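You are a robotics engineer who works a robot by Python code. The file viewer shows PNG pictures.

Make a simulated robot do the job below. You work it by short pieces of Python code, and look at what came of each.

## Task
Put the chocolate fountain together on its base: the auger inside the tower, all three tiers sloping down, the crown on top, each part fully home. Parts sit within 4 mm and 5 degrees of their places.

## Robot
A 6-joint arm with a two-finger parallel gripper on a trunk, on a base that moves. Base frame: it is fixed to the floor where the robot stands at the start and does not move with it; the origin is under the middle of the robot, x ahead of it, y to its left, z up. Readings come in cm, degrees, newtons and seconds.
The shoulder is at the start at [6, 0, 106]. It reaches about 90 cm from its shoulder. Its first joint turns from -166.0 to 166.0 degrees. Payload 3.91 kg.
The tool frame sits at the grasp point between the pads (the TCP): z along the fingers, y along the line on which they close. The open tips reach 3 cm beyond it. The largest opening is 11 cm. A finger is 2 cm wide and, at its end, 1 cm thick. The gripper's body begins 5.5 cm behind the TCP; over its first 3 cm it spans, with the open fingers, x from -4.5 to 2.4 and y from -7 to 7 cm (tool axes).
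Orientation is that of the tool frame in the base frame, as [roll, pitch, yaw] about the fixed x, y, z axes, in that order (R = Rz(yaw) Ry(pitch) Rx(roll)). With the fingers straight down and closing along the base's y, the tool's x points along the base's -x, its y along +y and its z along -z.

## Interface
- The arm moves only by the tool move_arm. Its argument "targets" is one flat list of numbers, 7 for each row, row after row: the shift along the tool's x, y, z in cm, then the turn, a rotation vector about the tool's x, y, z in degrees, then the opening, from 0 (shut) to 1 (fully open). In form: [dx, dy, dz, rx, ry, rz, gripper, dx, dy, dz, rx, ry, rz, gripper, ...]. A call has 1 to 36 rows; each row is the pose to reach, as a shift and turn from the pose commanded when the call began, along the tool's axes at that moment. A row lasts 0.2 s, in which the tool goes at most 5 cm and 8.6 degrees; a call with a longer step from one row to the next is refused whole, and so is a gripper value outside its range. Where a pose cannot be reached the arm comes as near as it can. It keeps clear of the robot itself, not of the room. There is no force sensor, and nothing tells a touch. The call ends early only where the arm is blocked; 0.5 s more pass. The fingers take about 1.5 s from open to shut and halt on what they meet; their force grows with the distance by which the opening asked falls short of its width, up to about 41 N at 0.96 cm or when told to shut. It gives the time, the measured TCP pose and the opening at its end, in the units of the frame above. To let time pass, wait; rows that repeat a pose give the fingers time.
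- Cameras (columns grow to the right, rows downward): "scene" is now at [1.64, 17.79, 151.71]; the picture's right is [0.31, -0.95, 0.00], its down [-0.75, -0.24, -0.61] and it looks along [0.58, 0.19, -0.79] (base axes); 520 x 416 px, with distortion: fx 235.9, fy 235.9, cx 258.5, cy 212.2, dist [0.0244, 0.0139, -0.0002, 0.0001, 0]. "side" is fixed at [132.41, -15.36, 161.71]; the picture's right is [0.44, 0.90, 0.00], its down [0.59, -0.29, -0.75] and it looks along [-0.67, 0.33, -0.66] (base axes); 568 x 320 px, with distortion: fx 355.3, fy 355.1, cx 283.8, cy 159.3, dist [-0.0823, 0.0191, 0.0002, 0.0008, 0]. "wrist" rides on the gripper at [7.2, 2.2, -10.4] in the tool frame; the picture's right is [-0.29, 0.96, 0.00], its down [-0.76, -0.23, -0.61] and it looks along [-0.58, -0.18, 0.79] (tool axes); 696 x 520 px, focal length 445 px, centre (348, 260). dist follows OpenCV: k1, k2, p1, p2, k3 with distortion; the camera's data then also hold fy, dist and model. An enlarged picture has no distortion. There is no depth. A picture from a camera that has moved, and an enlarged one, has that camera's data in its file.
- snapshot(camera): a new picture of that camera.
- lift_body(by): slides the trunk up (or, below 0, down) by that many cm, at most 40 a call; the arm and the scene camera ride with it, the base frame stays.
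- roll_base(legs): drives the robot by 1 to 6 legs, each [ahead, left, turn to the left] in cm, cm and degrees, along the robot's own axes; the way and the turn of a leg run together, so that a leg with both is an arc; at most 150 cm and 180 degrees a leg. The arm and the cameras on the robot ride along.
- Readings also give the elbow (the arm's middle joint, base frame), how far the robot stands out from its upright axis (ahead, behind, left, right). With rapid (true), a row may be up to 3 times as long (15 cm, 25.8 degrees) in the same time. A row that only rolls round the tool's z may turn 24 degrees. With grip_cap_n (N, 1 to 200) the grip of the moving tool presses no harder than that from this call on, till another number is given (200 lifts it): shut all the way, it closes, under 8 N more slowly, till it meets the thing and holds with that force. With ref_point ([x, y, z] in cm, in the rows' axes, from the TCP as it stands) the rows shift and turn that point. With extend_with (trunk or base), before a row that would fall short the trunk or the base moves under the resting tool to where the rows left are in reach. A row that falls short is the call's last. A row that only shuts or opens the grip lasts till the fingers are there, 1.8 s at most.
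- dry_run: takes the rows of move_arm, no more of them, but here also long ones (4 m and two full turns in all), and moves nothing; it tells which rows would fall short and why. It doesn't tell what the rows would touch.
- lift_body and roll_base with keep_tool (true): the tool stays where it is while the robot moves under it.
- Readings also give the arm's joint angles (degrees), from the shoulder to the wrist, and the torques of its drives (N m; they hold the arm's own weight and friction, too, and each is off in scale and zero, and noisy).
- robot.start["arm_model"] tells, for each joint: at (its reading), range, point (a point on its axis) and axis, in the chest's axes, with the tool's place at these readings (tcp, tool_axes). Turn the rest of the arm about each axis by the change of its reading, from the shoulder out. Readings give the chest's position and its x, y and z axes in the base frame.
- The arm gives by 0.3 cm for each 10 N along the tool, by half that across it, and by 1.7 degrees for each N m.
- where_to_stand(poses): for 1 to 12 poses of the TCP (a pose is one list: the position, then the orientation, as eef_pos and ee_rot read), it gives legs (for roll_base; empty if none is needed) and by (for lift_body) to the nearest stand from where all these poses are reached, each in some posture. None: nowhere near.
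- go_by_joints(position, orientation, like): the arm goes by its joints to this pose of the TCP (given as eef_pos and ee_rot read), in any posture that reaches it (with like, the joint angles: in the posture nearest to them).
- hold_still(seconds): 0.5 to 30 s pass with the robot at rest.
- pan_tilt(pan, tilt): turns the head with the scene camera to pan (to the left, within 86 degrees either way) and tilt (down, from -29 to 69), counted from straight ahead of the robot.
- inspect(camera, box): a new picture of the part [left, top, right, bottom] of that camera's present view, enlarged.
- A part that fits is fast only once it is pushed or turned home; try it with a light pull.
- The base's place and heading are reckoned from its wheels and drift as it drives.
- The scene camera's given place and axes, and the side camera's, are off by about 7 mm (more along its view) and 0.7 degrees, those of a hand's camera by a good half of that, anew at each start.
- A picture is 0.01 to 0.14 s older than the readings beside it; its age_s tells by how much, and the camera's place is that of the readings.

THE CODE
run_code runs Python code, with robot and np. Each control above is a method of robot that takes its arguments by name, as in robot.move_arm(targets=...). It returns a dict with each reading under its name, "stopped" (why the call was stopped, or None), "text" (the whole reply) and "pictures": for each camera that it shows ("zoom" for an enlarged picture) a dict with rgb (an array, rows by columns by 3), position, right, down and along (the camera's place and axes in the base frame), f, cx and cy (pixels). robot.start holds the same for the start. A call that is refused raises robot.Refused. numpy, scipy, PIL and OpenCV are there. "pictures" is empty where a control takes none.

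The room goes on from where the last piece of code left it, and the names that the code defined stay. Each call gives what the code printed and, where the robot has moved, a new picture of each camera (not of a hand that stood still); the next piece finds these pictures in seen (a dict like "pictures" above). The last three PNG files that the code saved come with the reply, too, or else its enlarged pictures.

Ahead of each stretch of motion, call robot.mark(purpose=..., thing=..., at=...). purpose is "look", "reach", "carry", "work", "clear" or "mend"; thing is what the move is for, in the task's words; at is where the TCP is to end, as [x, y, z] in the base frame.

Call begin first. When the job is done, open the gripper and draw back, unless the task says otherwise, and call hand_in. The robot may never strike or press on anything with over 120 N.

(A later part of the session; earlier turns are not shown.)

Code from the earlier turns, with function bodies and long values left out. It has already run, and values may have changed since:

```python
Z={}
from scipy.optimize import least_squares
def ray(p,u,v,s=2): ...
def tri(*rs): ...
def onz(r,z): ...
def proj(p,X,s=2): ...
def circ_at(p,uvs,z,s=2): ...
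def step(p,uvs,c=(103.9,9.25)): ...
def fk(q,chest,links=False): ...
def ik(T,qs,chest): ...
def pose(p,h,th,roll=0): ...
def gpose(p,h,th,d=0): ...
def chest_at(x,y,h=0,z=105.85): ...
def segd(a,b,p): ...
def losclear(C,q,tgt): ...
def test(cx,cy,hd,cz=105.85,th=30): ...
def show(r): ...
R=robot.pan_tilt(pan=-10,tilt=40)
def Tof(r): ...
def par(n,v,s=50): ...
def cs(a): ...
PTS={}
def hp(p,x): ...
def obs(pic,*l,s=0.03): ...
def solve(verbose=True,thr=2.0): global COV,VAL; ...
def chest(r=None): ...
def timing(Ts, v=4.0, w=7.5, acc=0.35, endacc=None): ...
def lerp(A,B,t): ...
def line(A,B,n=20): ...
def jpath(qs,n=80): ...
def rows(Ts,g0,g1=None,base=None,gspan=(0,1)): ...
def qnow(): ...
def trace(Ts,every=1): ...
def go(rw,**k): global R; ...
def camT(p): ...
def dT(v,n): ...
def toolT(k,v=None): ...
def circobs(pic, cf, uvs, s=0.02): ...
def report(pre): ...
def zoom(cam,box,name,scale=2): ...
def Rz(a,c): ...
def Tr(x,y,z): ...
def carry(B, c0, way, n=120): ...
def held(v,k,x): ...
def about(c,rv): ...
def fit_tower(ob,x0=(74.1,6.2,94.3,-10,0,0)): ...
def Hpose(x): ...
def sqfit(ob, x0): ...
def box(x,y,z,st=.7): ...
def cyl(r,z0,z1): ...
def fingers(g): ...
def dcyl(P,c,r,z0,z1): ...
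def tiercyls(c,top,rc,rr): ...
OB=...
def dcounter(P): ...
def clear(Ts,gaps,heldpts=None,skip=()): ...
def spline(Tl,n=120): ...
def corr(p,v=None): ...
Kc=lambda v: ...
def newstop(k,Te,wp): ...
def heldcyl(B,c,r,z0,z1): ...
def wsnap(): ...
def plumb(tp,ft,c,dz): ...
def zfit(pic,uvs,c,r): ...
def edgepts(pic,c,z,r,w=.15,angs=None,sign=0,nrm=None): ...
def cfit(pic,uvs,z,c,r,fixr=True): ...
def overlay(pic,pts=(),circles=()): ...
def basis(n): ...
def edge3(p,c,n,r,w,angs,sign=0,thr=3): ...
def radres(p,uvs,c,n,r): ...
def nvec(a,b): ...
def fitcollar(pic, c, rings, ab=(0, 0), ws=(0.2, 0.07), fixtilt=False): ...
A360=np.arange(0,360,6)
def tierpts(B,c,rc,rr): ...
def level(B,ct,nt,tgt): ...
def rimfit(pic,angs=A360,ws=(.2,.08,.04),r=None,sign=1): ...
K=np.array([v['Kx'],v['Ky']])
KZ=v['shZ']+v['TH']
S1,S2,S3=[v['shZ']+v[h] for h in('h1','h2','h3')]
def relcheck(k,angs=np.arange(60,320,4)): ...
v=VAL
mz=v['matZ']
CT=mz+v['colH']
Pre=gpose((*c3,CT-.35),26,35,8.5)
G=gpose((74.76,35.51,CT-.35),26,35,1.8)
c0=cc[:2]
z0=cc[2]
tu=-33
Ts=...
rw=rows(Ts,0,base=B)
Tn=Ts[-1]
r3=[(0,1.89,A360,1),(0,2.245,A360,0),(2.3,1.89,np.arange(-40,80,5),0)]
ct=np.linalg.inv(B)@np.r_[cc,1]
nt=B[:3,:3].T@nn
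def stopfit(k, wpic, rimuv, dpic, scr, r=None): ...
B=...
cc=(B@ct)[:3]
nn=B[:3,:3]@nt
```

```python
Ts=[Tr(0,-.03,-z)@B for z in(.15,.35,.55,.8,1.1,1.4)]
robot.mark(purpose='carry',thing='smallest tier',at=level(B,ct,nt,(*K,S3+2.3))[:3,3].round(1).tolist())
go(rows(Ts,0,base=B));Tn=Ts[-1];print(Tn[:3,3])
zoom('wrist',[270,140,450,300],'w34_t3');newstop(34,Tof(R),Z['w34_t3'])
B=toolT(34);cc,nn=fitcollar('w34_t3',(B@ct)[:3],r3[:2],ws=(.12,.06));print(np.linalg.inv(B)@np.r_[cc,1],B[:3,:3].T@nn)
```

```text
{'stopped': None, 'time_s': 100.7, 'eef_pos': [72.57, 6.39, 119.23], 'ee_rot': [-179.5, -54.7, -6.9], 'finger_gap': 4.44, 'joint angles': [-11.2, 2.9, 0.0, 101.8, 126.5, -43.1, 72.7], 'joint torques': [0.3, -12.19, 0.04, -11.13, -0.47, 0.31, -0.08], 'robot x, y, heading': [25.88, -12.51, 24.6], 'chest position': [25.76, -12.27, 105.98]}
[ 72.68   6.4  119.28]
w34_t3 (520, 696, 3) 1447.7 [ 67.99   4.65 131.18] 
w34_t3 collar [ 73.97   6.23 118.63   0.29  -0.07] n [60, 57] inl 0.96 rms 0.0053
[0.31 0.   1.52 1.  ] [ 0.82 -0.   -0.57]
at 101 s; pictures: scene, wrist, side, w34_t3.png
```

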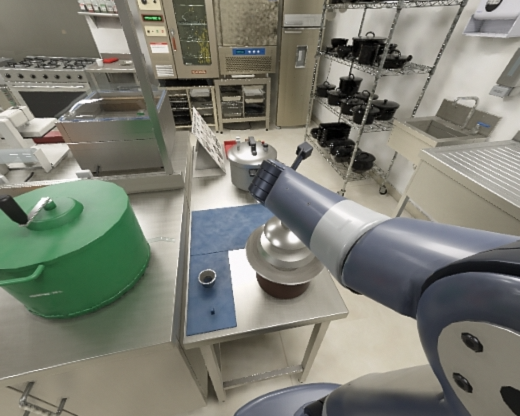

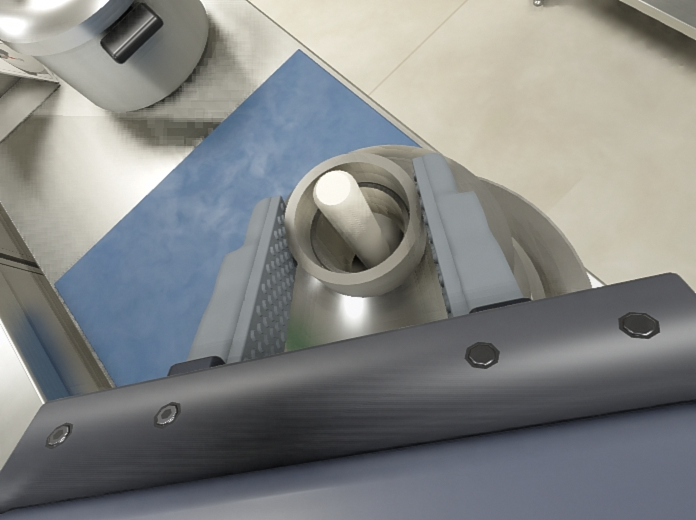

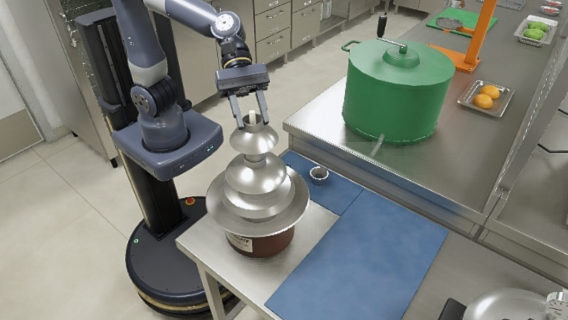

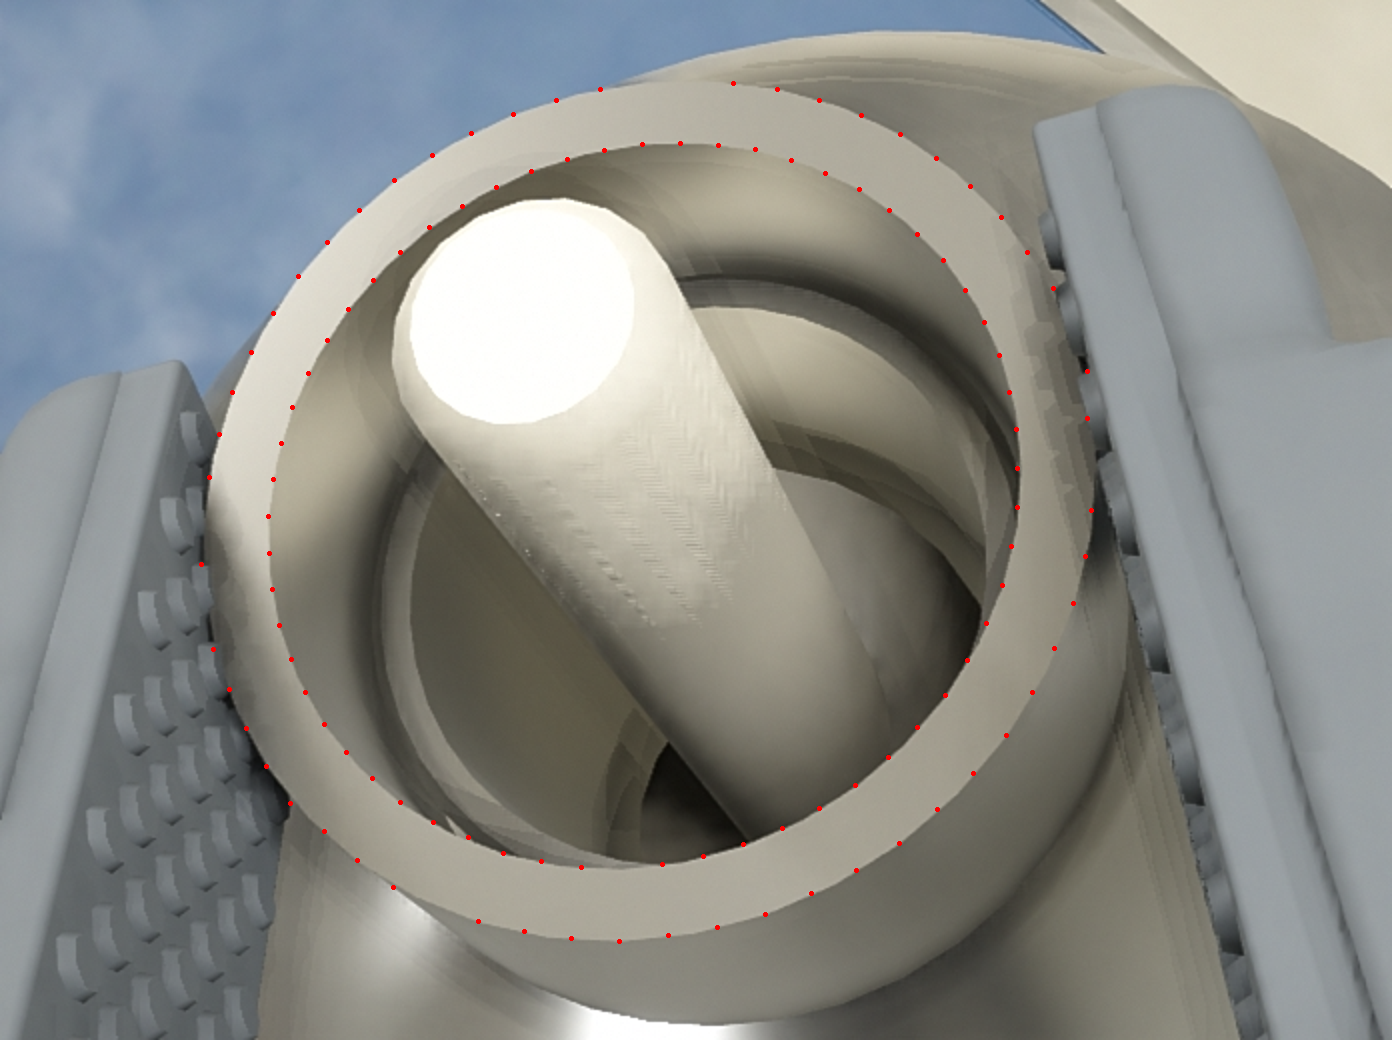

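```python
cc=(B@ct)[:3];dzz=cc[2]-(S3+2.3)+.2
Ts=timing(line(Tr(.06,0,0)@B,Tr(.06,0,-dzz)@B),v=.9,acc=.35,endacc=.25)
go(rows(Ts,0,base=B));Tn=Ts[-1];print(Tn[:3,3])
B=relcheck(35,angs=np.arange(0,360,4));print(S3+2.3)
zoom('side',[215,85,305,180],'d35_hand')
zoom('scene',[190,260,226,292],'s35_crown')
```

```text
{'stopped': None, 'time_s': 102.8, 'eef_pos': [72.61, 6.48, 115.13], 'ee_rot': [-179.7, -55.3, -7.3], 'finger_gap': 4.44, 'joint angles': [-11.6, 6.0, 0.0, 106.6, 118.0, -39.4, 83.8], 'joint torques': [-0.14, -7.32, 0.1, -5.1, 0.33, -0.08, 0.0], 'robot x, y, heading': [25.88, -12.51, 24.6], 'chest position': [25.73, -12.28, 106.0]}
[ 72.62   6.39 114.84]
w35_t (520, 696, 3) 643.4 [ 67.99   4.78 127.07] 
w35_t rim [ 74.07   6.27 117.08] 67 66 rms 0.0029
collar top [ 74.08   6.26 114.53] tilt [-0.54 -0.02] bottom offset [-0.    0.03]
114.3931278219226
d35_hand (319, 568, 3) 1185.0 [132.41 -15.36 161.71] 
s35_crown (417, 520, 3) 3091.6 [ 22.71   1.49 153.53]
at 103 s; pictures: scene, wrist, side, w35_t.png, d35_hand.png, s35_crown.png
```

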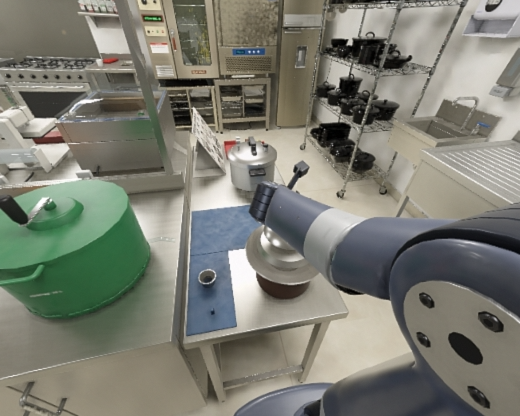

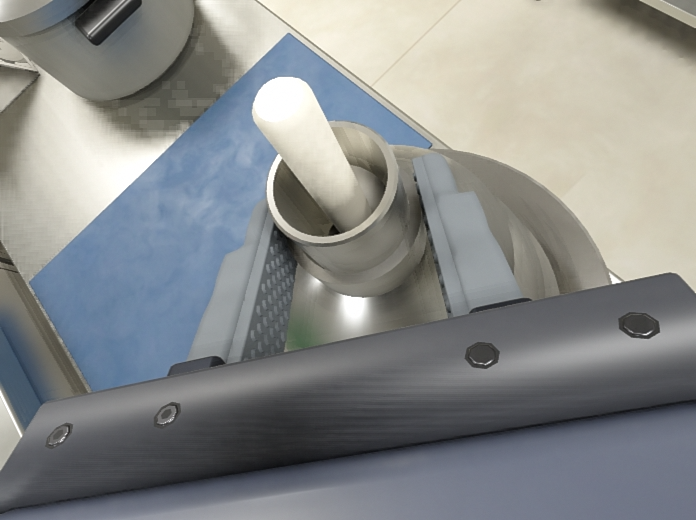

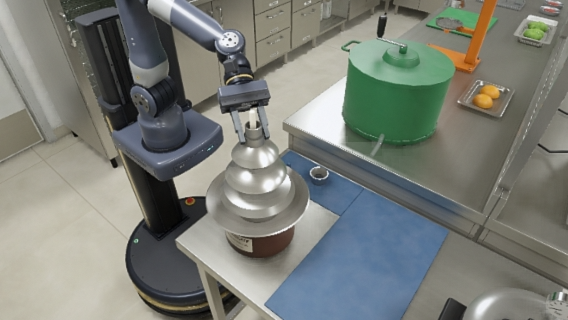

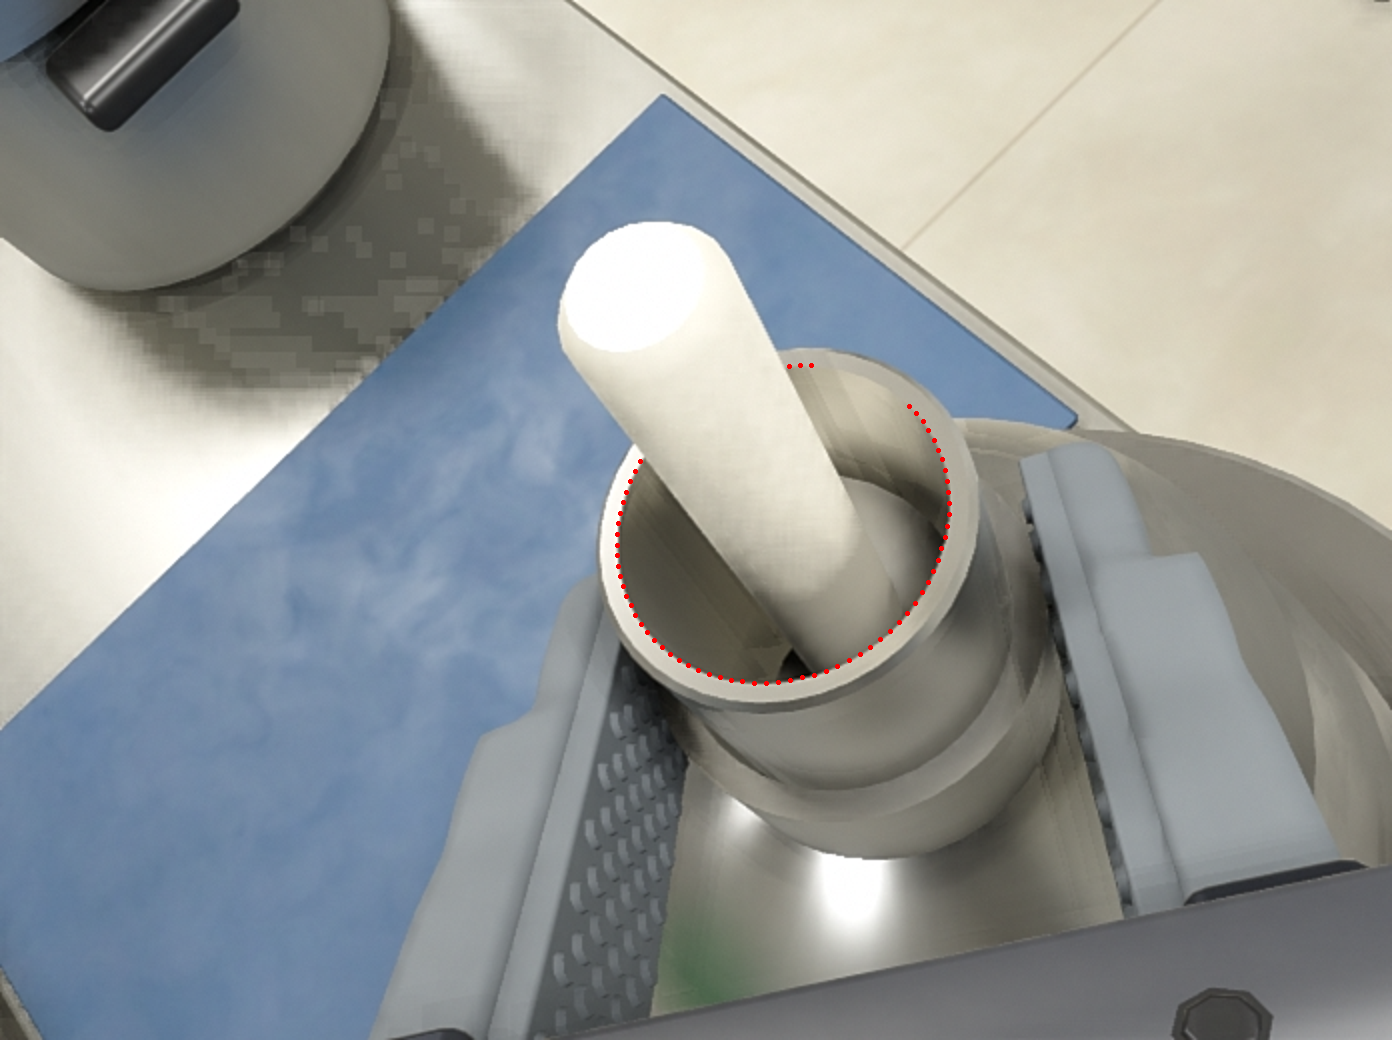

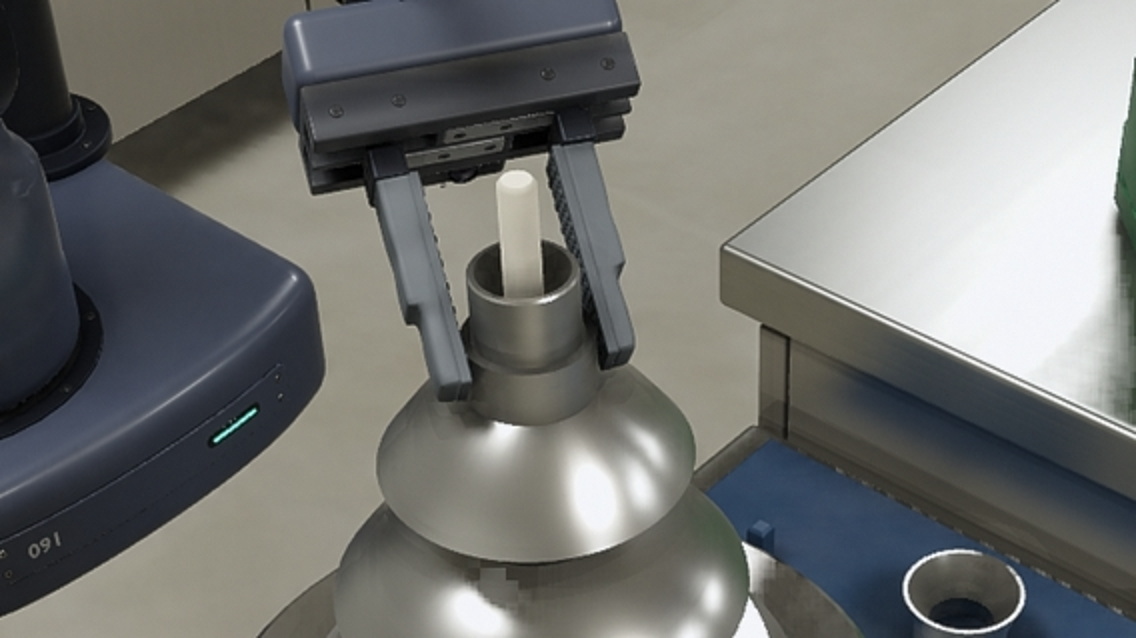

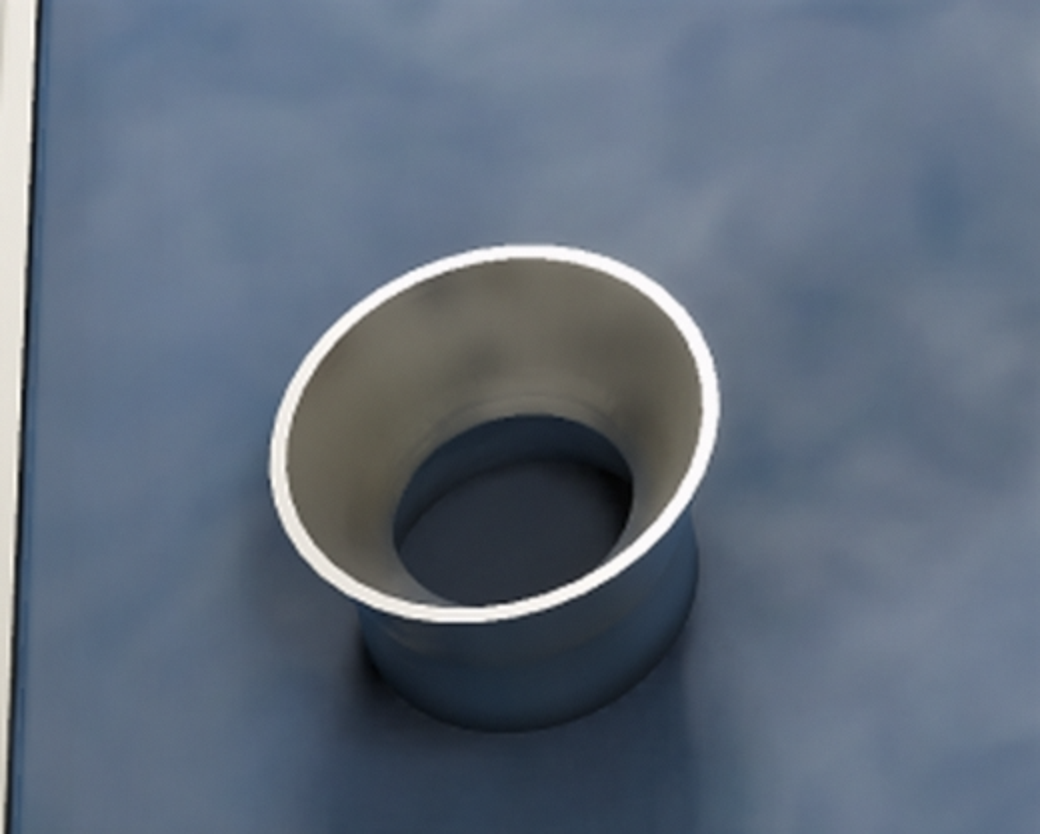

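```python
p=corr(Z['s35_crown']);CZ=mz+v['crH']
print('rim outer',circ_at(p,[(270,465),(330,322),(528,243),(665,290),(720,405),(650,545),(465,623),(330,585)],CZ))
print('rim inner',circ_at(p,[(287,465),(526,259),(701,405),(467,606)],CZ))
c4=circ_at(p,[(270,465),(330,322),(528,243),(665,290),(720,405),(650,545),(465,623),(330,585)],CZ)[0]
def zr(uvs):
    s=least_squares(lambda x:[np.hypot(*(onz(ray(p,u,w),x[0])[:2]-c4))-x[1] for u,w in uvs],[CZ-2,1.6]);return s.x[0]-mz,s.x[1],s.fun
print('throat',zr([(394,535),(430,452),(530,414),(605,440),(633,495),(410,578)]))
print('sleeve inner bottom',zr([(402,538),(460,485),(545,457),(610,468)]))
print('outer bottom',zr([(364,650),(410,705),(505,731),(630,690),(697,570)]))
OB['t3']=[(K,2.25,109,114.55),(K,3.8,109,112.2),(K,5.4,109,110.6)]
B=Tn;Out=B@Tr(0,0,-7)
Pre=gpose((*c4,CZ-.05),26,45,8.5)
T1=timing(line(B,Out),v=3.5,acc=.4,endacc=.5)
T2=timing(spline([Out,pose([64,13,118],0,37),pose([59.5,23,108],16,42),pose([58.3,27.5,96.5],25,45),Pre]),v=4.2,w=7,acc=.45,endacc=.3)
clear(T1,6.6);clear(T2,np.linspace(6.6,8,len(T2)));G=gpose((*c4,CZ-.05),26,45,1.7);T3=line(Pre,G,4);trace(T1+T2+T3)
clear(T3,7.5)
print(robot.dry_run(targets=rows(T1+T2+T3,.66,base=B))['text'])
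```

```text
rim outer (array([64.14, 30.93]), np.float64(2.91), array([-0.03,  0.03, -0.  , -0.02,  0.02, -0.01,  0.01,  0.01]))
rim inner (array([64.13, 30.91]), np.float64(2.67), array([ 0.01, -0.  ,  0.01, -0.01]))
throat (np.float64(1.743266412047177), np.float64(1.5624907779158477), array([-0.  ,  0.02, -0.01, -0.01,  0.01, -0.01]))
sleeve inner bottom (np.float64(0.08244392169592629), np.float64(1.986826006144099), array([-0.01, -0.03,  0.02,  0.02]))
outer bottom (np.float64(0.13572547962280623), np.float64(2.263002222089897), array([ 0.02, -0.  , -0.02,  0.02, -0.02]))
{('fing', 'tower'): (1.3, 0), ('fing', 'auger'): (2.6, 0), ('fing', 't3'): (0.6, 0)}
{('fing', 'tower'): (3.6, 0), ('fing', 'counter'): (2.9, 12), ('body', 'counter'): (3.6, 12)}
0 [ 71.9   6.5 115.4] [-12.   5. 107. 119. -40.  83.] 0.0 wr [ 55.   8. 127.] cam [ 67.   5. 127.] fa 20.0
1 [ 70.1   6.7 116.6] [-15.   2. 108. 121. -43.  81.] 0.0 wr [ 53.   9. 128.] cam [ 66.   5. 129.] fa 22.1
2 [ 67.9   6.9 118.2] [-18.  -2. 108. 123. -48.  80.] 0.0 wr [ 51.   9. 130.] cam [ 63.   5. 130.] fa 24.7
3 [ 66.9   7.  118.9] [-20.  -3. 108. 124. -50.  79.] 0.0 wr [ 50.   9. 131.] cam [ 62.   5. 131.] fa 25.8
4 [ 66.4   8.1 118.8] [-22.  -3. 108. 124. -50.  80.] 0.0 wr [ 50.  10. 131.] cam [ 62.   6. 131.] fa 26.4
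5 [ 65.1  10.7 118.5] [-26.  -2. 107. 125. -52.  81.] 0.0 wr [ 49.  11. 131.] cam [ 61.   9. 130.] fa 27.8
6 [ 63.5  14.1 117.6] [-31.   0. 106. 125. -52.  81.] 0.0 wr [ 47.  14. 130.] cam [ 60.  12. 130.] fa 29.3
7 [ 62.1  17.1 115.6] [-35.   3. 107. 125. -50.  83.] 0.0 wr [ 46.  15. 128.] cam [ 59.  14. 128.] fa 30.3
8 [ 60.9  19.6 112.9] [-37.   6. 108. 123. -46.  86.] 0.0 wr [ 45.  17. 126.] cam [ 58.  17. 125.] fa 31.0
9 [ 59.9  21.8 109.9] [-39.  10. 109. 121. -42.  89.] 0.0 wr [ 45.  18. 123.] cam [ 57.  19. 122.] fa 31.6
10 [ 59.3  23.7 106.7] [-40.  14. 110. 117. -37.  94.] 0.0 wr [ 45.  19. 121.] cam [ 57.  21. 119.] fa 32.0
11 [ 58.8  25.4 103.2] [-41.  19. 111. 111. -33.  99.] 0.0 wr [ 45.  20. 117.] cam [ 57.  22. 116.] fa 32.3
12 [58.4 26.7 99.6] [-41.  25. 111. 103. -29. 108.] 0.0 wr [ 45.  21. 114.] cam [ 57.  24. 112.] fa 32.5
13 [58.3 27.6 95.9] [-41.  31. 111.  91. -27. 120.] 0.0 wr [ 45.  21. 110.] cam [ 57.  25. 108.] fa 32.6
14 [58.5 28.1 92.8] [-41.  36. 111.  81. -27. 131.] 0.0 wr [ 45.  22. 107.] cam [ 57.  25. 105.] fa 32.6
15 [58.6 28.3 90.9] [-41.  39. 111.  75. -28. 138.] 0.0 wr [ 46.  22. 105.] cam [ 58.  25. 103.] fa 32.4
16 [58.7 28.3 90.1] [-41.  41. 111.  72. -28. 140.] 0.0 wr [ 46.  22. 105.] cam [ 58.  25. 103.] fa 32.4
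17 [58.7 28.3 90.1] [-41.  41. 111.  72. -28. 140.] 0.0 wr [ 46.  22. 105.] cam [ 58.  25. 103.] fa 32.4
18 [60.2 29.  88.5] [-39.  44. 108.  69. -28. 143.] 0.0 wr [ 47.  23. 103.] cam [ 59.  26. 101.] fa 31.4
19 [61.6 29.7 86.9] [-38.  48. 105.  66. -27. 144.] 0.0 wr [ 49.  23. 101.] cam [61. 27. 99.] fa 30.6
20 [63.1 30.4 85.3] [-36.  51. 102.  63. -27. 146.] 0.0 wr [ 50.  24. 100.] cam [62. 27. 98.] fa 29.7
{('body', 'counter'): (2.7, 2), ('fing', 'counter'): (3.1, 1), ('fing', 'crown'): (0.8, 3), ('fing', 'table'): (1.9, 3)}
every row is in reach
at 103 s; pictures: scene, wrist, side
```

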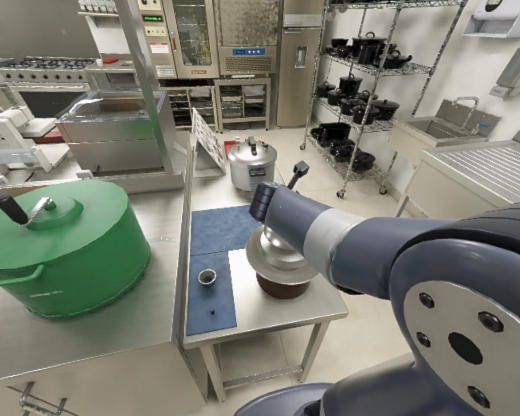

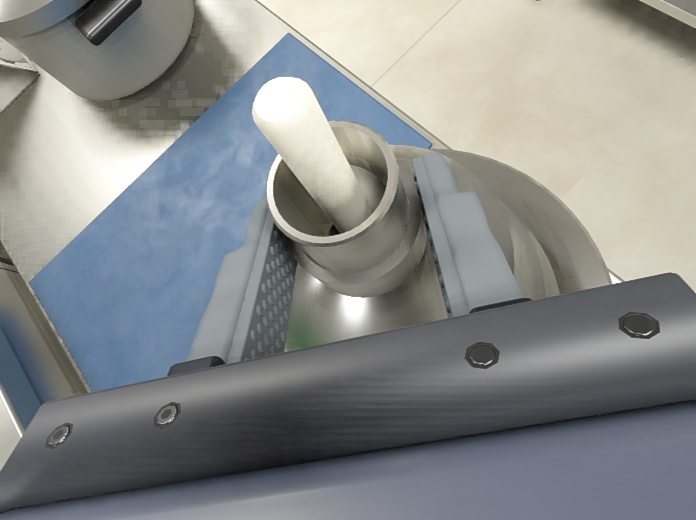

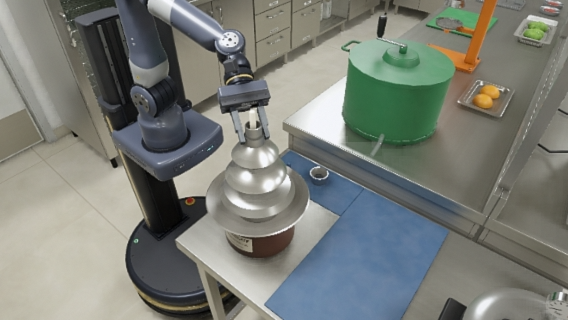

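```python
robot.mark(purpose='clear',thing='smallest tier',at=Out[:3,3].round(1).tolist())
go([0,0,0,0,0,0,.6]+rows(T1,.6,base=B))
if R['stopped'] is None:
    robot.mark(purpose='reach',thing='crown',at=Pre[:3,3].round(1).tolist())
    go(rows(T2,.6,.73,base=Tof(R)));print(Pre[:3,3])
    zoom('wrist',[255,60,455,230],'w36_c');newstop(36,Tof(R),Z['w36_c'])
    r4=[(0,2.67,A360,1),(0,2.9,A360,-1)]
    cc,nn=fitcollar('w36_c',np.r_[c4,CZ],r4,ws=(.11,.06));print(c4,CZ)
    zoom('side',[200,105,310,240],'d36_f')
```

```text
{'stopped': None, 'time_s': 104.6, 'eef_pos': [67.02, 6.95, 118.76], 'ee_rot': [-179.7, -55.3, -7.2], 'finger_gap': 6.65, 'joint angles': [-19.7, -3.3, 0.0, 108.3, 123.2, -49.9, 80.3], 'joint torques': [0.3, -8.51, 0.01, -10.94, -0.49, 0.07, -0.02], 'robot x, y, heading': [25.88, -12.51, 24.6], 'chest position': [25.74, -12.27, 105.98]}
{'stopped': None, 'time_s': 107.8, 'eef_pos': [58.56, 28.43, 90.2], 'ee_rot': [-179.5, -44.8, 25.8], 'finger_gap': 8.02, 'joint angles': [-40.9, 40.4, 0.0, 111.0, 72.5, -27.7, 140.2], 'joint torques': [0.12, -22.68, -0.33, -4.79, -0.16, -0.58, -0.06], 'robot x, y, heading': [25.88, -12.51, 24.6], 'chest position': [25.76, -12.11, 106.04]}
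[58.73 28.29 90.07]
w36_c (520, 696, 3) 1362.5 [ 57.42  25.57 102.72] 
w36_c collar [64.07 31.03 84.13 -0.15  0.04] n [60, 60] inl 1.0 rms 0.0137
[64.14 30.93] 84.10465615346702
d36_f (319, 568, 3) 832.7 [132.41 -15.36 161.71]
at 108 s; pictures: scene, wrist, side, w36_c.png, d36_f.png
```

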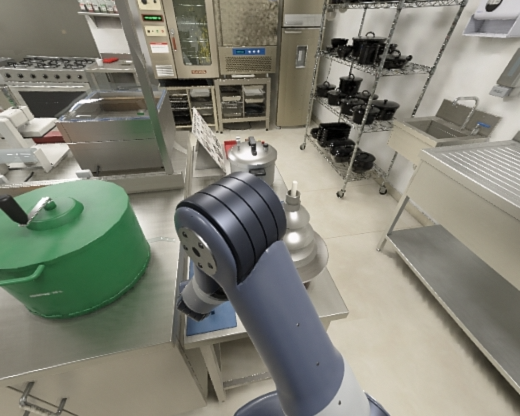

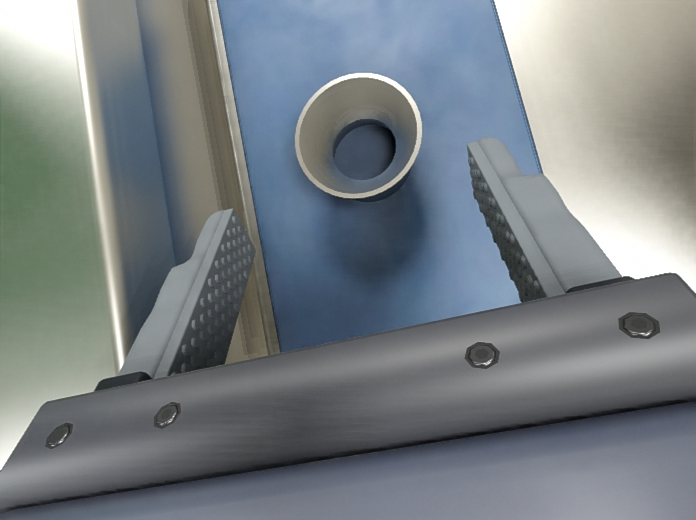

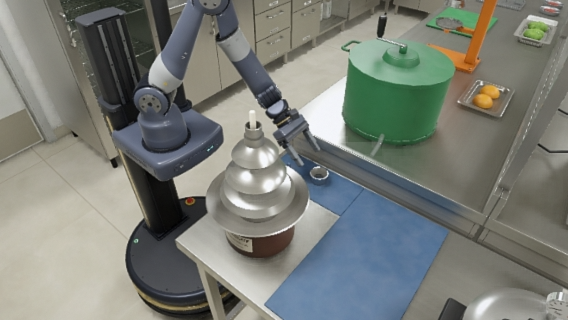

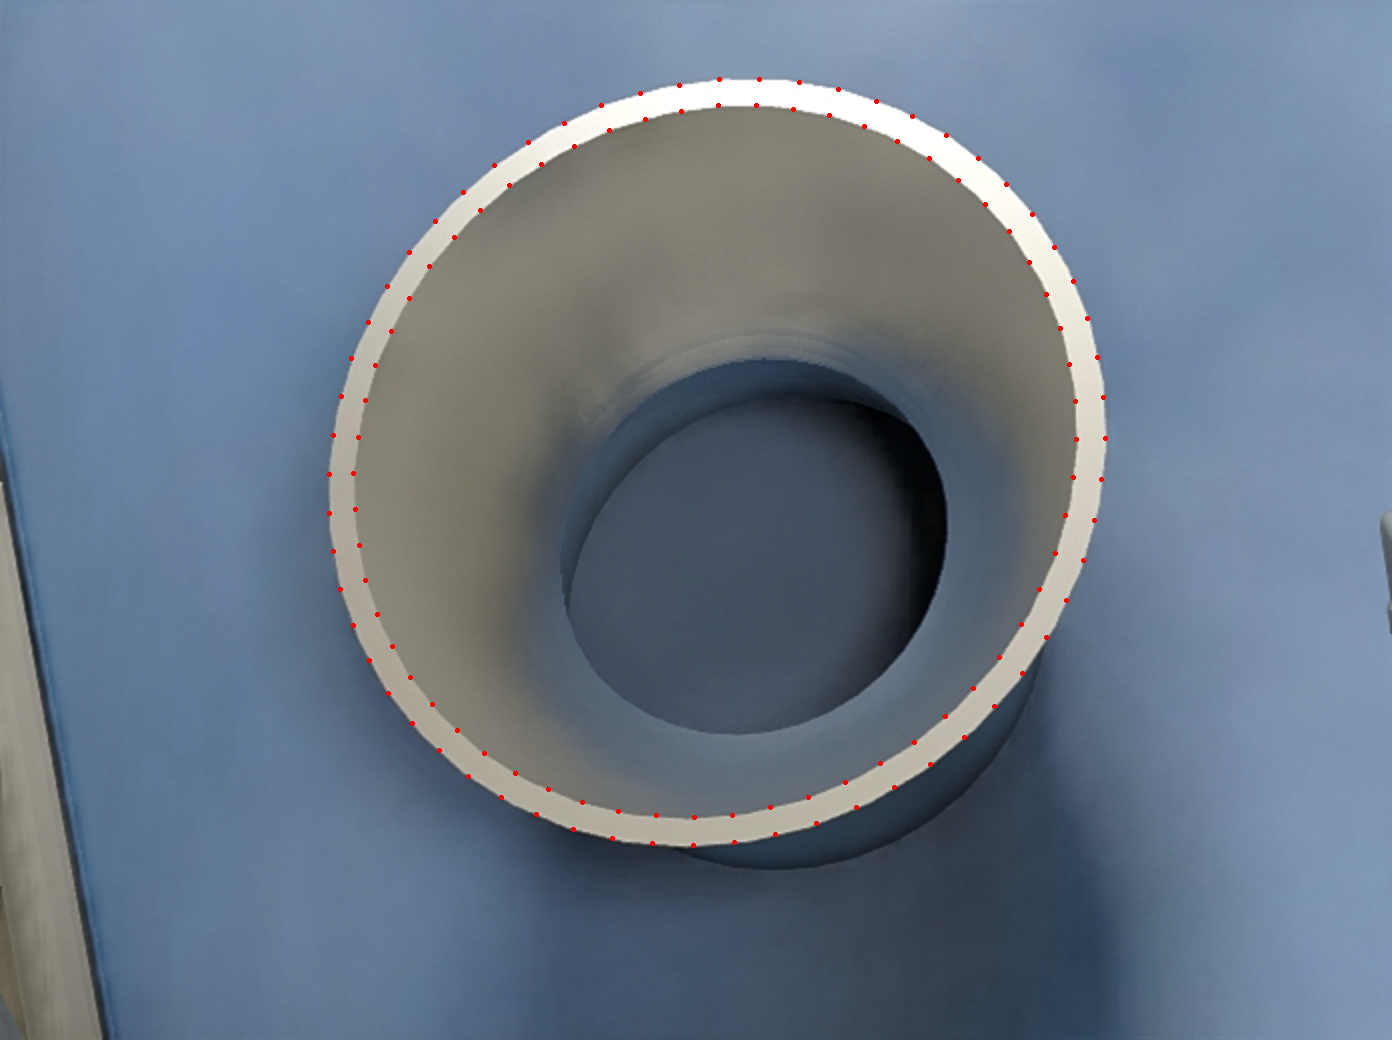

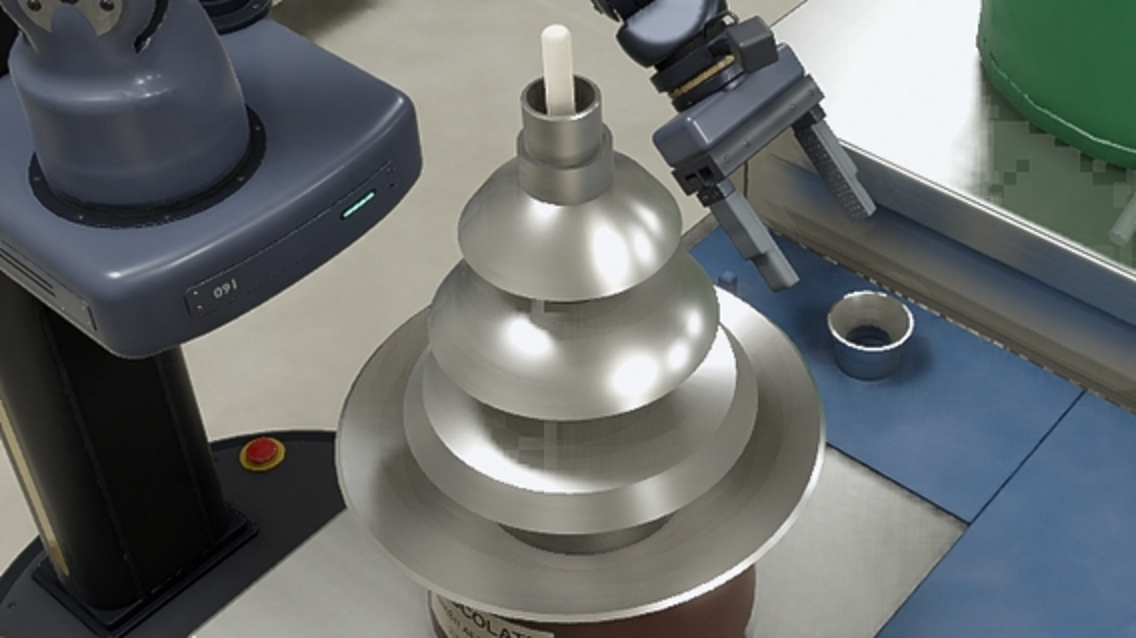

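```python
B=lerp(toolT(36),Pre,.4);G=gpose((64.1,31.0,CZ-.05),26,45,1.6)
Ts=timing(line(B,G),v=2.5,acc=.4,endacc=.3)
rw=rows(Ts,.73,.66,base=B);rw+=rw[-7:]; rw+=rw[-7:-1]+[0.0]
robot.mark(purpose='reach',thing='crown',at=G[:3,3].round(1).tolist())
go(rw,grip_cap_n=18);print(G[:3,3])
zoom('side',[295,140,345,195],'d37_c')
zoom('wrist',[220,100,520,340],'w37_c');newstop(37,Tof(R),Z['w37_c'])
r4=[(0,2.69,A360,1),(0,2.89,A360,-1),(2.0,1.59,A360,0)]
cc,nn=fitcollar('w37_c',np.r_[64.1,31.0,CZ],r4,ws=(.11,.06))
B=toolT(37);ct=np.linalg.inv(B)@np.r_[cc,1];nt=B[:3,:3].T@nn;print(ct,nt)
c0=cc[:2];z0=cc[2];tu=-36
Ts=timing(carry(B,c0,[(c0[0],c0[1],3,0),(65,29,102-z0,tu*.25),(68,22,119-z0,tu*.65),(72,12,126.5-z0,tu*.95),(K[0]-.1,K[1]+.5,126-z0,tu),(K[0],K[1],124-z0,tu),(K[0],K[1],121.5-z0,tu)]),v=4.2,w=6,acc=.25,endacc=.2)
Ts.append(Ts[-1])
hp_=(np.vstack([cyl(2.9,z0,z0),cyl(2.2,z0-3.7,z0-1.7)])+[c0[0],c0[1],0]-B[:3,3])@B[:3,:3]
trace(Ts);clear(Ts,5.8,hp_,skip=('crown',))
rw=rows(Ts,0,base=B);print(robot.dry_run(targets=rw)['text'])
```

```text
{'stopped': None, 'time_s': 110.8, 'eef_pos': [62.91, 30.58, 85.32], 'ee_rot': [-179.9, -45.0, 25.9], 'finger_gap': 5.54, 'joint angles': [-36.4, 51.0, 0.0, 102.6, 63.2, -27.0, 146.0], 'joint torques': [0.91, -23.25, -0.05, -4.28, -0.04, -0.48, -0.05], 'robot x, y, heading': [25.88, -12.51, 24.6], 'chest position': [25.77, -12.11, 106.05]}
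[63.08 30.5  85.19]
d37_c (319, 568, 3) 2054.3 [132.41 -15.36 161.71] 
w37_c (520, 696, 3) 965.1 [61.84 27.56 97.75] 
w37_c collar [64.04 31.13 84.05 -0.2  -0.44] n [47, 55, 54] inl 0.94 rms 0.0087
[ 0.01 -0.01  1.79  1.  ] [ 0.7   0.   -0.71]
0 [62.9 30.6 86. ] [-36.  50. 103.  65. -27. 144.] 0.0 wr [ 50.  24. 101.] cam [62. 28. 98.] fa 29.9
1 [62.9 30.6 87.7] [-36.  47. 103.  69. -26. 140.] 0.0 wr [ 50.  24. 102.] cam [ 62.  28. 100.] fa 29.9
2 [62.9 30.5 90.5] [-36.  43. 104.  77. -25. 131.] 0.0 wr [ 50.  24. 105.] cam [ 62.  28. 103.] fa 29.9
3 [63.1 30.2 94.2] [-37.  38. 103.  91. -25. 117.] 0.0 wr [ 50.  24. 109.] cam [ 62.  27. 107.] fa 30.0
4 [63.4 29.6 98.2] [-37.  32. 102. 105. -28. 104.] 0.0 wr [ 50.  24. 113.] cam [ 62.  27. 111.] fa 30.0
5 [ 63.7  28.8 102.2] [-36.  28. 100. 116. -33.  93.] 0.0 wr [ 50.  24. 117.] cam [ 62.  26. 115.] fa 30.0
6 [ 64.1  28.  106.1] [-36.  23.  98. 124. -38.  85.] 0.0 wr [ 50.  24. 121.] cam [ 62.  25. 119.] fa 29.8
7 [ 64.6  26.8 110. ] [-35.  20.  95. 130. -43.  79.] 0.0 wr [ 50.  24. 124.] cam [ 63.  24. 122.] fa 29.7
8 [ 65.2  25.5 113.7] [-34.  16.  92. 134. -49.  74.] 0.0 wr [ 51.  23. 128.] cam [ 63.  23. 126.] fa 29.6
9 [ 65.9  23.8 117.3] [-33.  14.  89. 137. -54.  71.] 0.0 wr [ 52.  22. 132.] cam [ 64.  21. 130.] fa 29.7
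10 [ 66.9  21.7 120.6] [-31.  11.  86. 139. -59.  67.] 0.0 wr [ 52.  21. 135.] cam [ 65.  19. 133.] fa 29.9
11 [ 67.9  19.2 123.6] [-28.  10.  83. 140. -64.  64.] 0.0 wr [ 53.  19. 138.] cam [ 66.  17. 136.] fa 30.0
12 [ 69.1  16.3 126.2] [-24.   8.  80. 142. -67.  61.] 0.0 wr [ 55.  17. 141.] cam [ 67.  14. 139.] fa 29.9
13 [ 70.5  12.8 127.7] [-20.   6.  79. 143. -68.  58.] 0.0 wr [ 56.  15. 142.] cam [ 68.  11. 140.] fa 29.1
14 [ 71.9   9.3 127.6] [-14.   5.  81. 145. -65.  55.] 0.0 wr [ 58.  12. 142.] cam [ 69.   7. 140.] fa 27.4
15 [ 72.8   6.7 126.9] [-10.   4.  83. 146. -62.  52.] 0.0 wr [ 59.   9. 141.] cam [ 70.   5. 139.] fa 25.8
16 [ 72.9   6.4 124.7] [ -9.   4.  87. 145. -59.  54.] 0.0 wr [ 59.   9. 139.] cam [ 70.   5. 137.] fa 24.1
17 [ 72.9   6.4 123.3] [ -9.   4.  89. 144. -57.  56.] 0.0 wr [ 59.   9. 138.] cam [ 70.   5. 136.] fa 23.0
18 [ 72.9   6.4 122.8] [ -9.   4.  90. 144. -56.  57.] 0.0 wr [ 59.   9. 137.] cam [ 70.   5. 135.] fa 22.6
19 [ 72.9   6.4 122.8] [ -9.   4.  90. 144. -56.  57.] 0.0 wr [ 59.   9. 137.] cam [ 70.   5. 135.] fa 22.6
{('body', 'counter'): (2.5, 0), ('fing', 'table'): (2.7, 0), ('fing', 'counter'): (3.7, 0), ('held', 'table'): (0.6, 0), ('held', 'auger'): (1.5, 19), ('fing', 'auger'): (2.2, 17), ('held', 'tower'): (0.8, 18), ('fing', 'tower'): (3.1, 19), ('held', 't3'): (3.2, 18)}
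every row is in reach
at 111 s; pictures: scene, wrist, side, d37_c.png, w37_c.png
```

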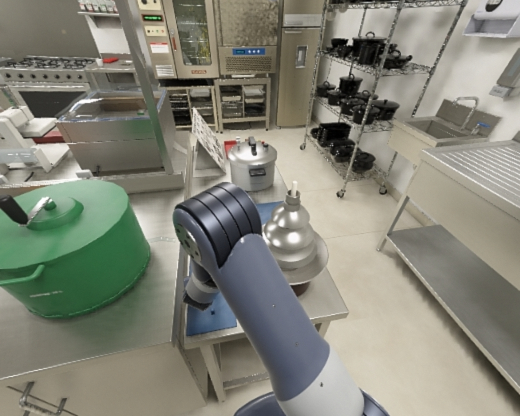

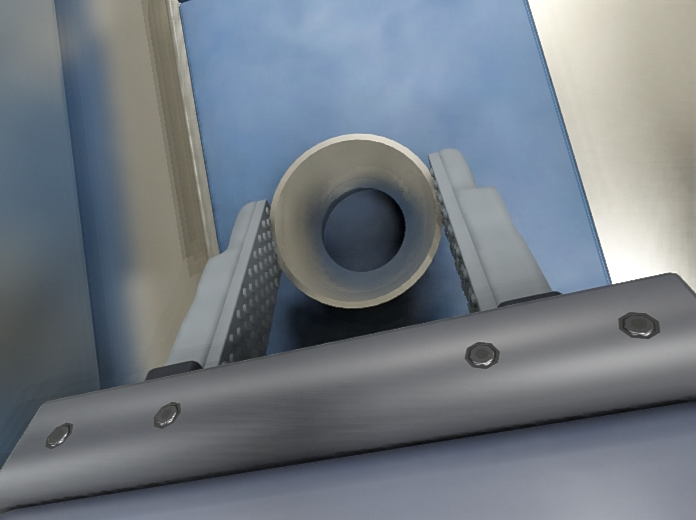

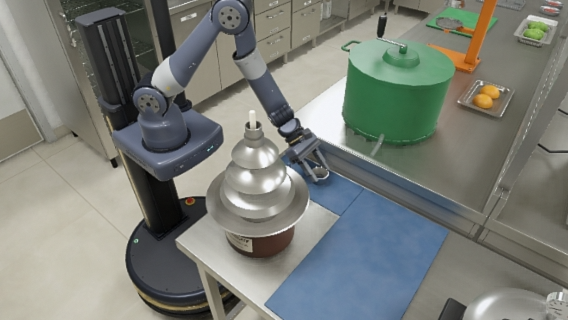

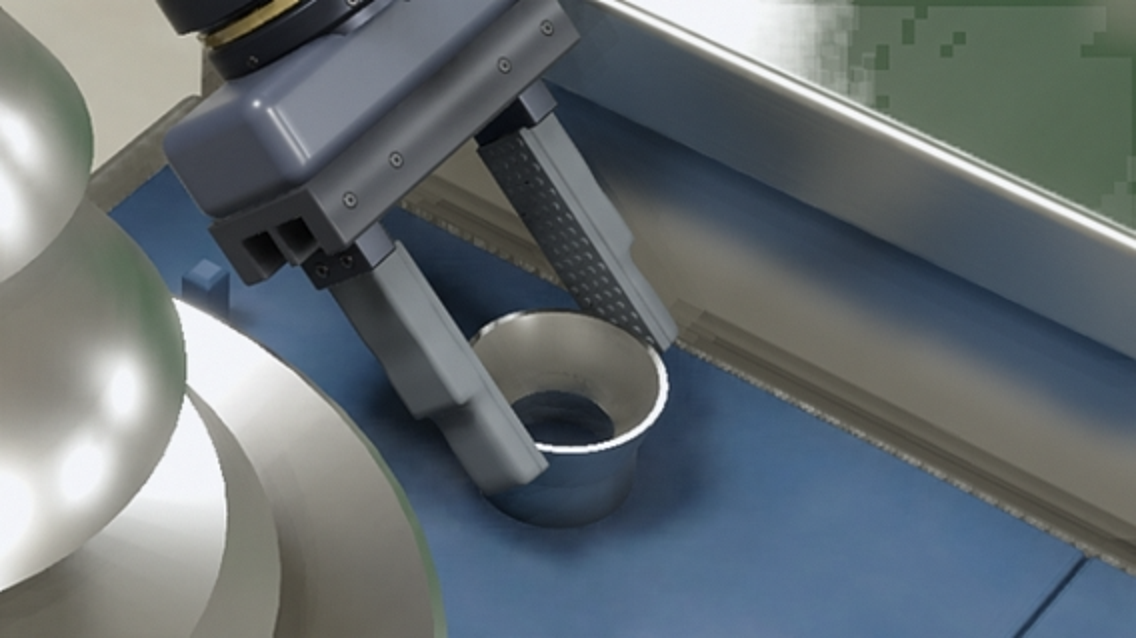

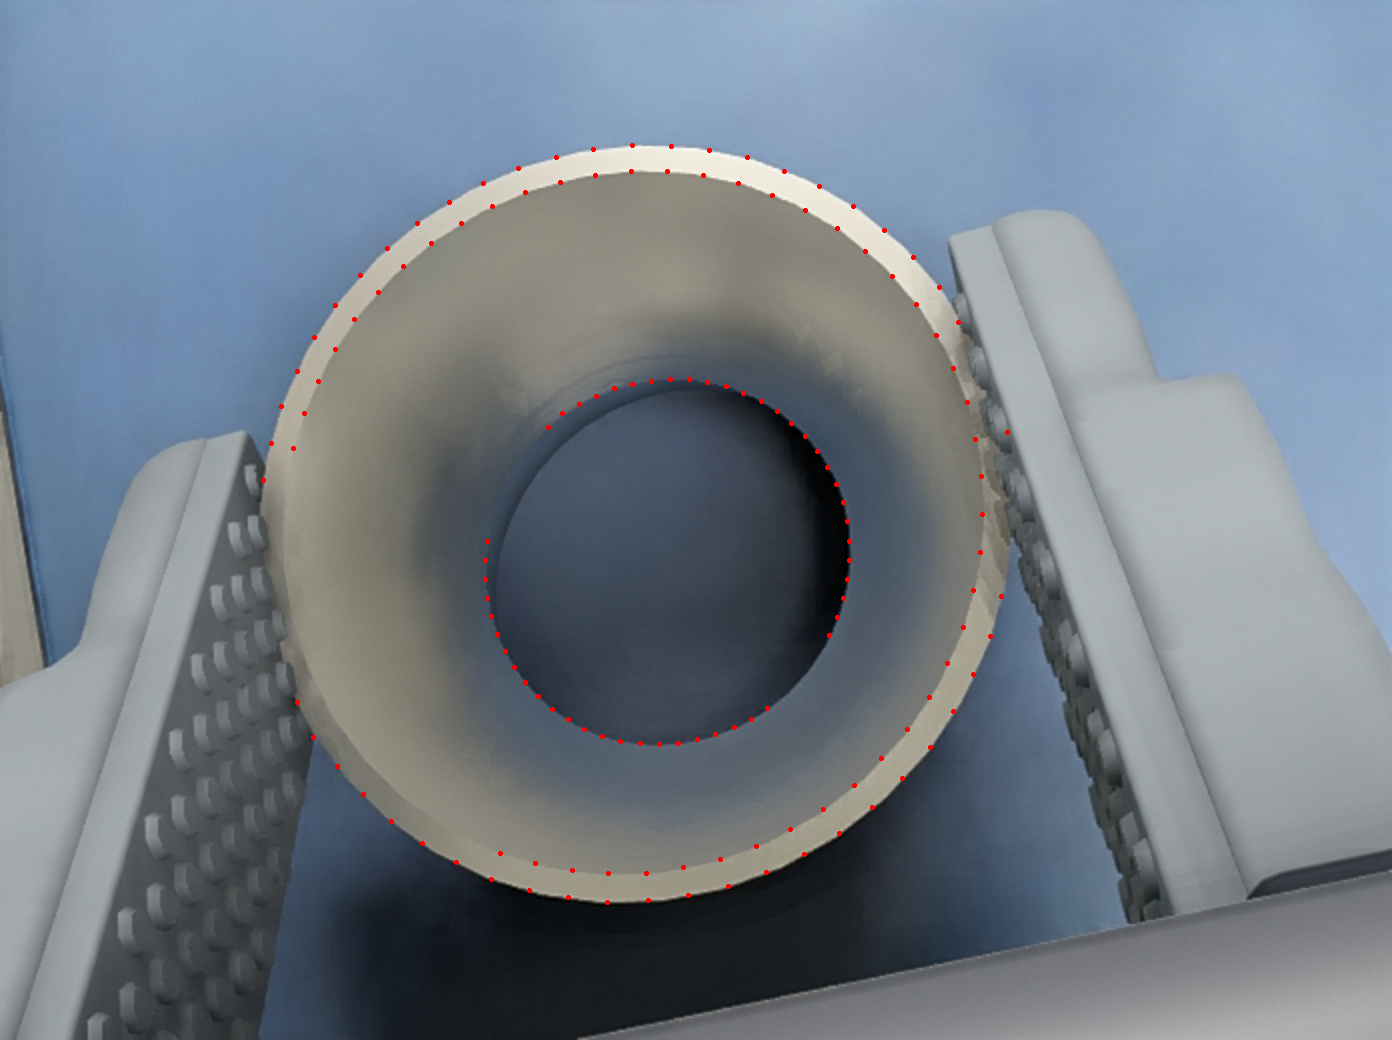

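```python
robot.mark(purpose='carry',thing='crown',at=Ts[-1][:3,3].round(1).tolist())
go(rw);Tn=Ts[-1];print(Tn[:3,3])
zoom('side',[215,55,295,140],'d38_hand')
zoom('wrist',[255,120,455,320],'w38_c');newstop(38,Tof(R),Z['w38_c'])
B=toolT(38);cc,nn=fitcollar('w38_c',(B@ct)[:3],r4,ws=(.11,.06));print(np.linalg.inv(B)@np.r_[cc,1],B[:3,:3].T@nn)
zoom('wrist',[305,175,425,285],'w38_raw')
```

```text
{'stopped': None, 'time_s': 115.0, 'eef_pos': [72.83, 6.56, 122.65], 'ee_rot': [-179.8, -44.9, -10.0], 'finger_gap': 5.54, 'joint angles': [-9.5, 4.5, 0.0, 89.5, 144.0, -56.2, 56.5], 'joint torques': [0.05, -12.9, -0.01, -11.61, -0.4, 0.36, -0.07], 'robot x, y, heading': [25.88, -12.51, 24.6], 'chest position': [25.86, -12.22, 105.91]}
[ 72.86   6.44 122.76]
d38_hand (319, 568, 3) 1315.9 [132.41 -15.36 161.71] 
w38_c (520, 696, 3) 1158.2 [ 70.2    4.79 135.08] 
w38_c collar [ 74.08   6.37 121.39  -0.34  -0.38] n [27, 44, 50] inl 0.86 rms 0.0098
[ 0.03 -0.    1.78  1.  ] [ 0.7   0.01 -0.71]
w38_raw (520, 696, 3) 2105.7 [ 70.2    4.79 135.08]
at 115 s; pictures: scene, wrist, side, d38_hand.png, w38_c.png, w38_raw.png
```

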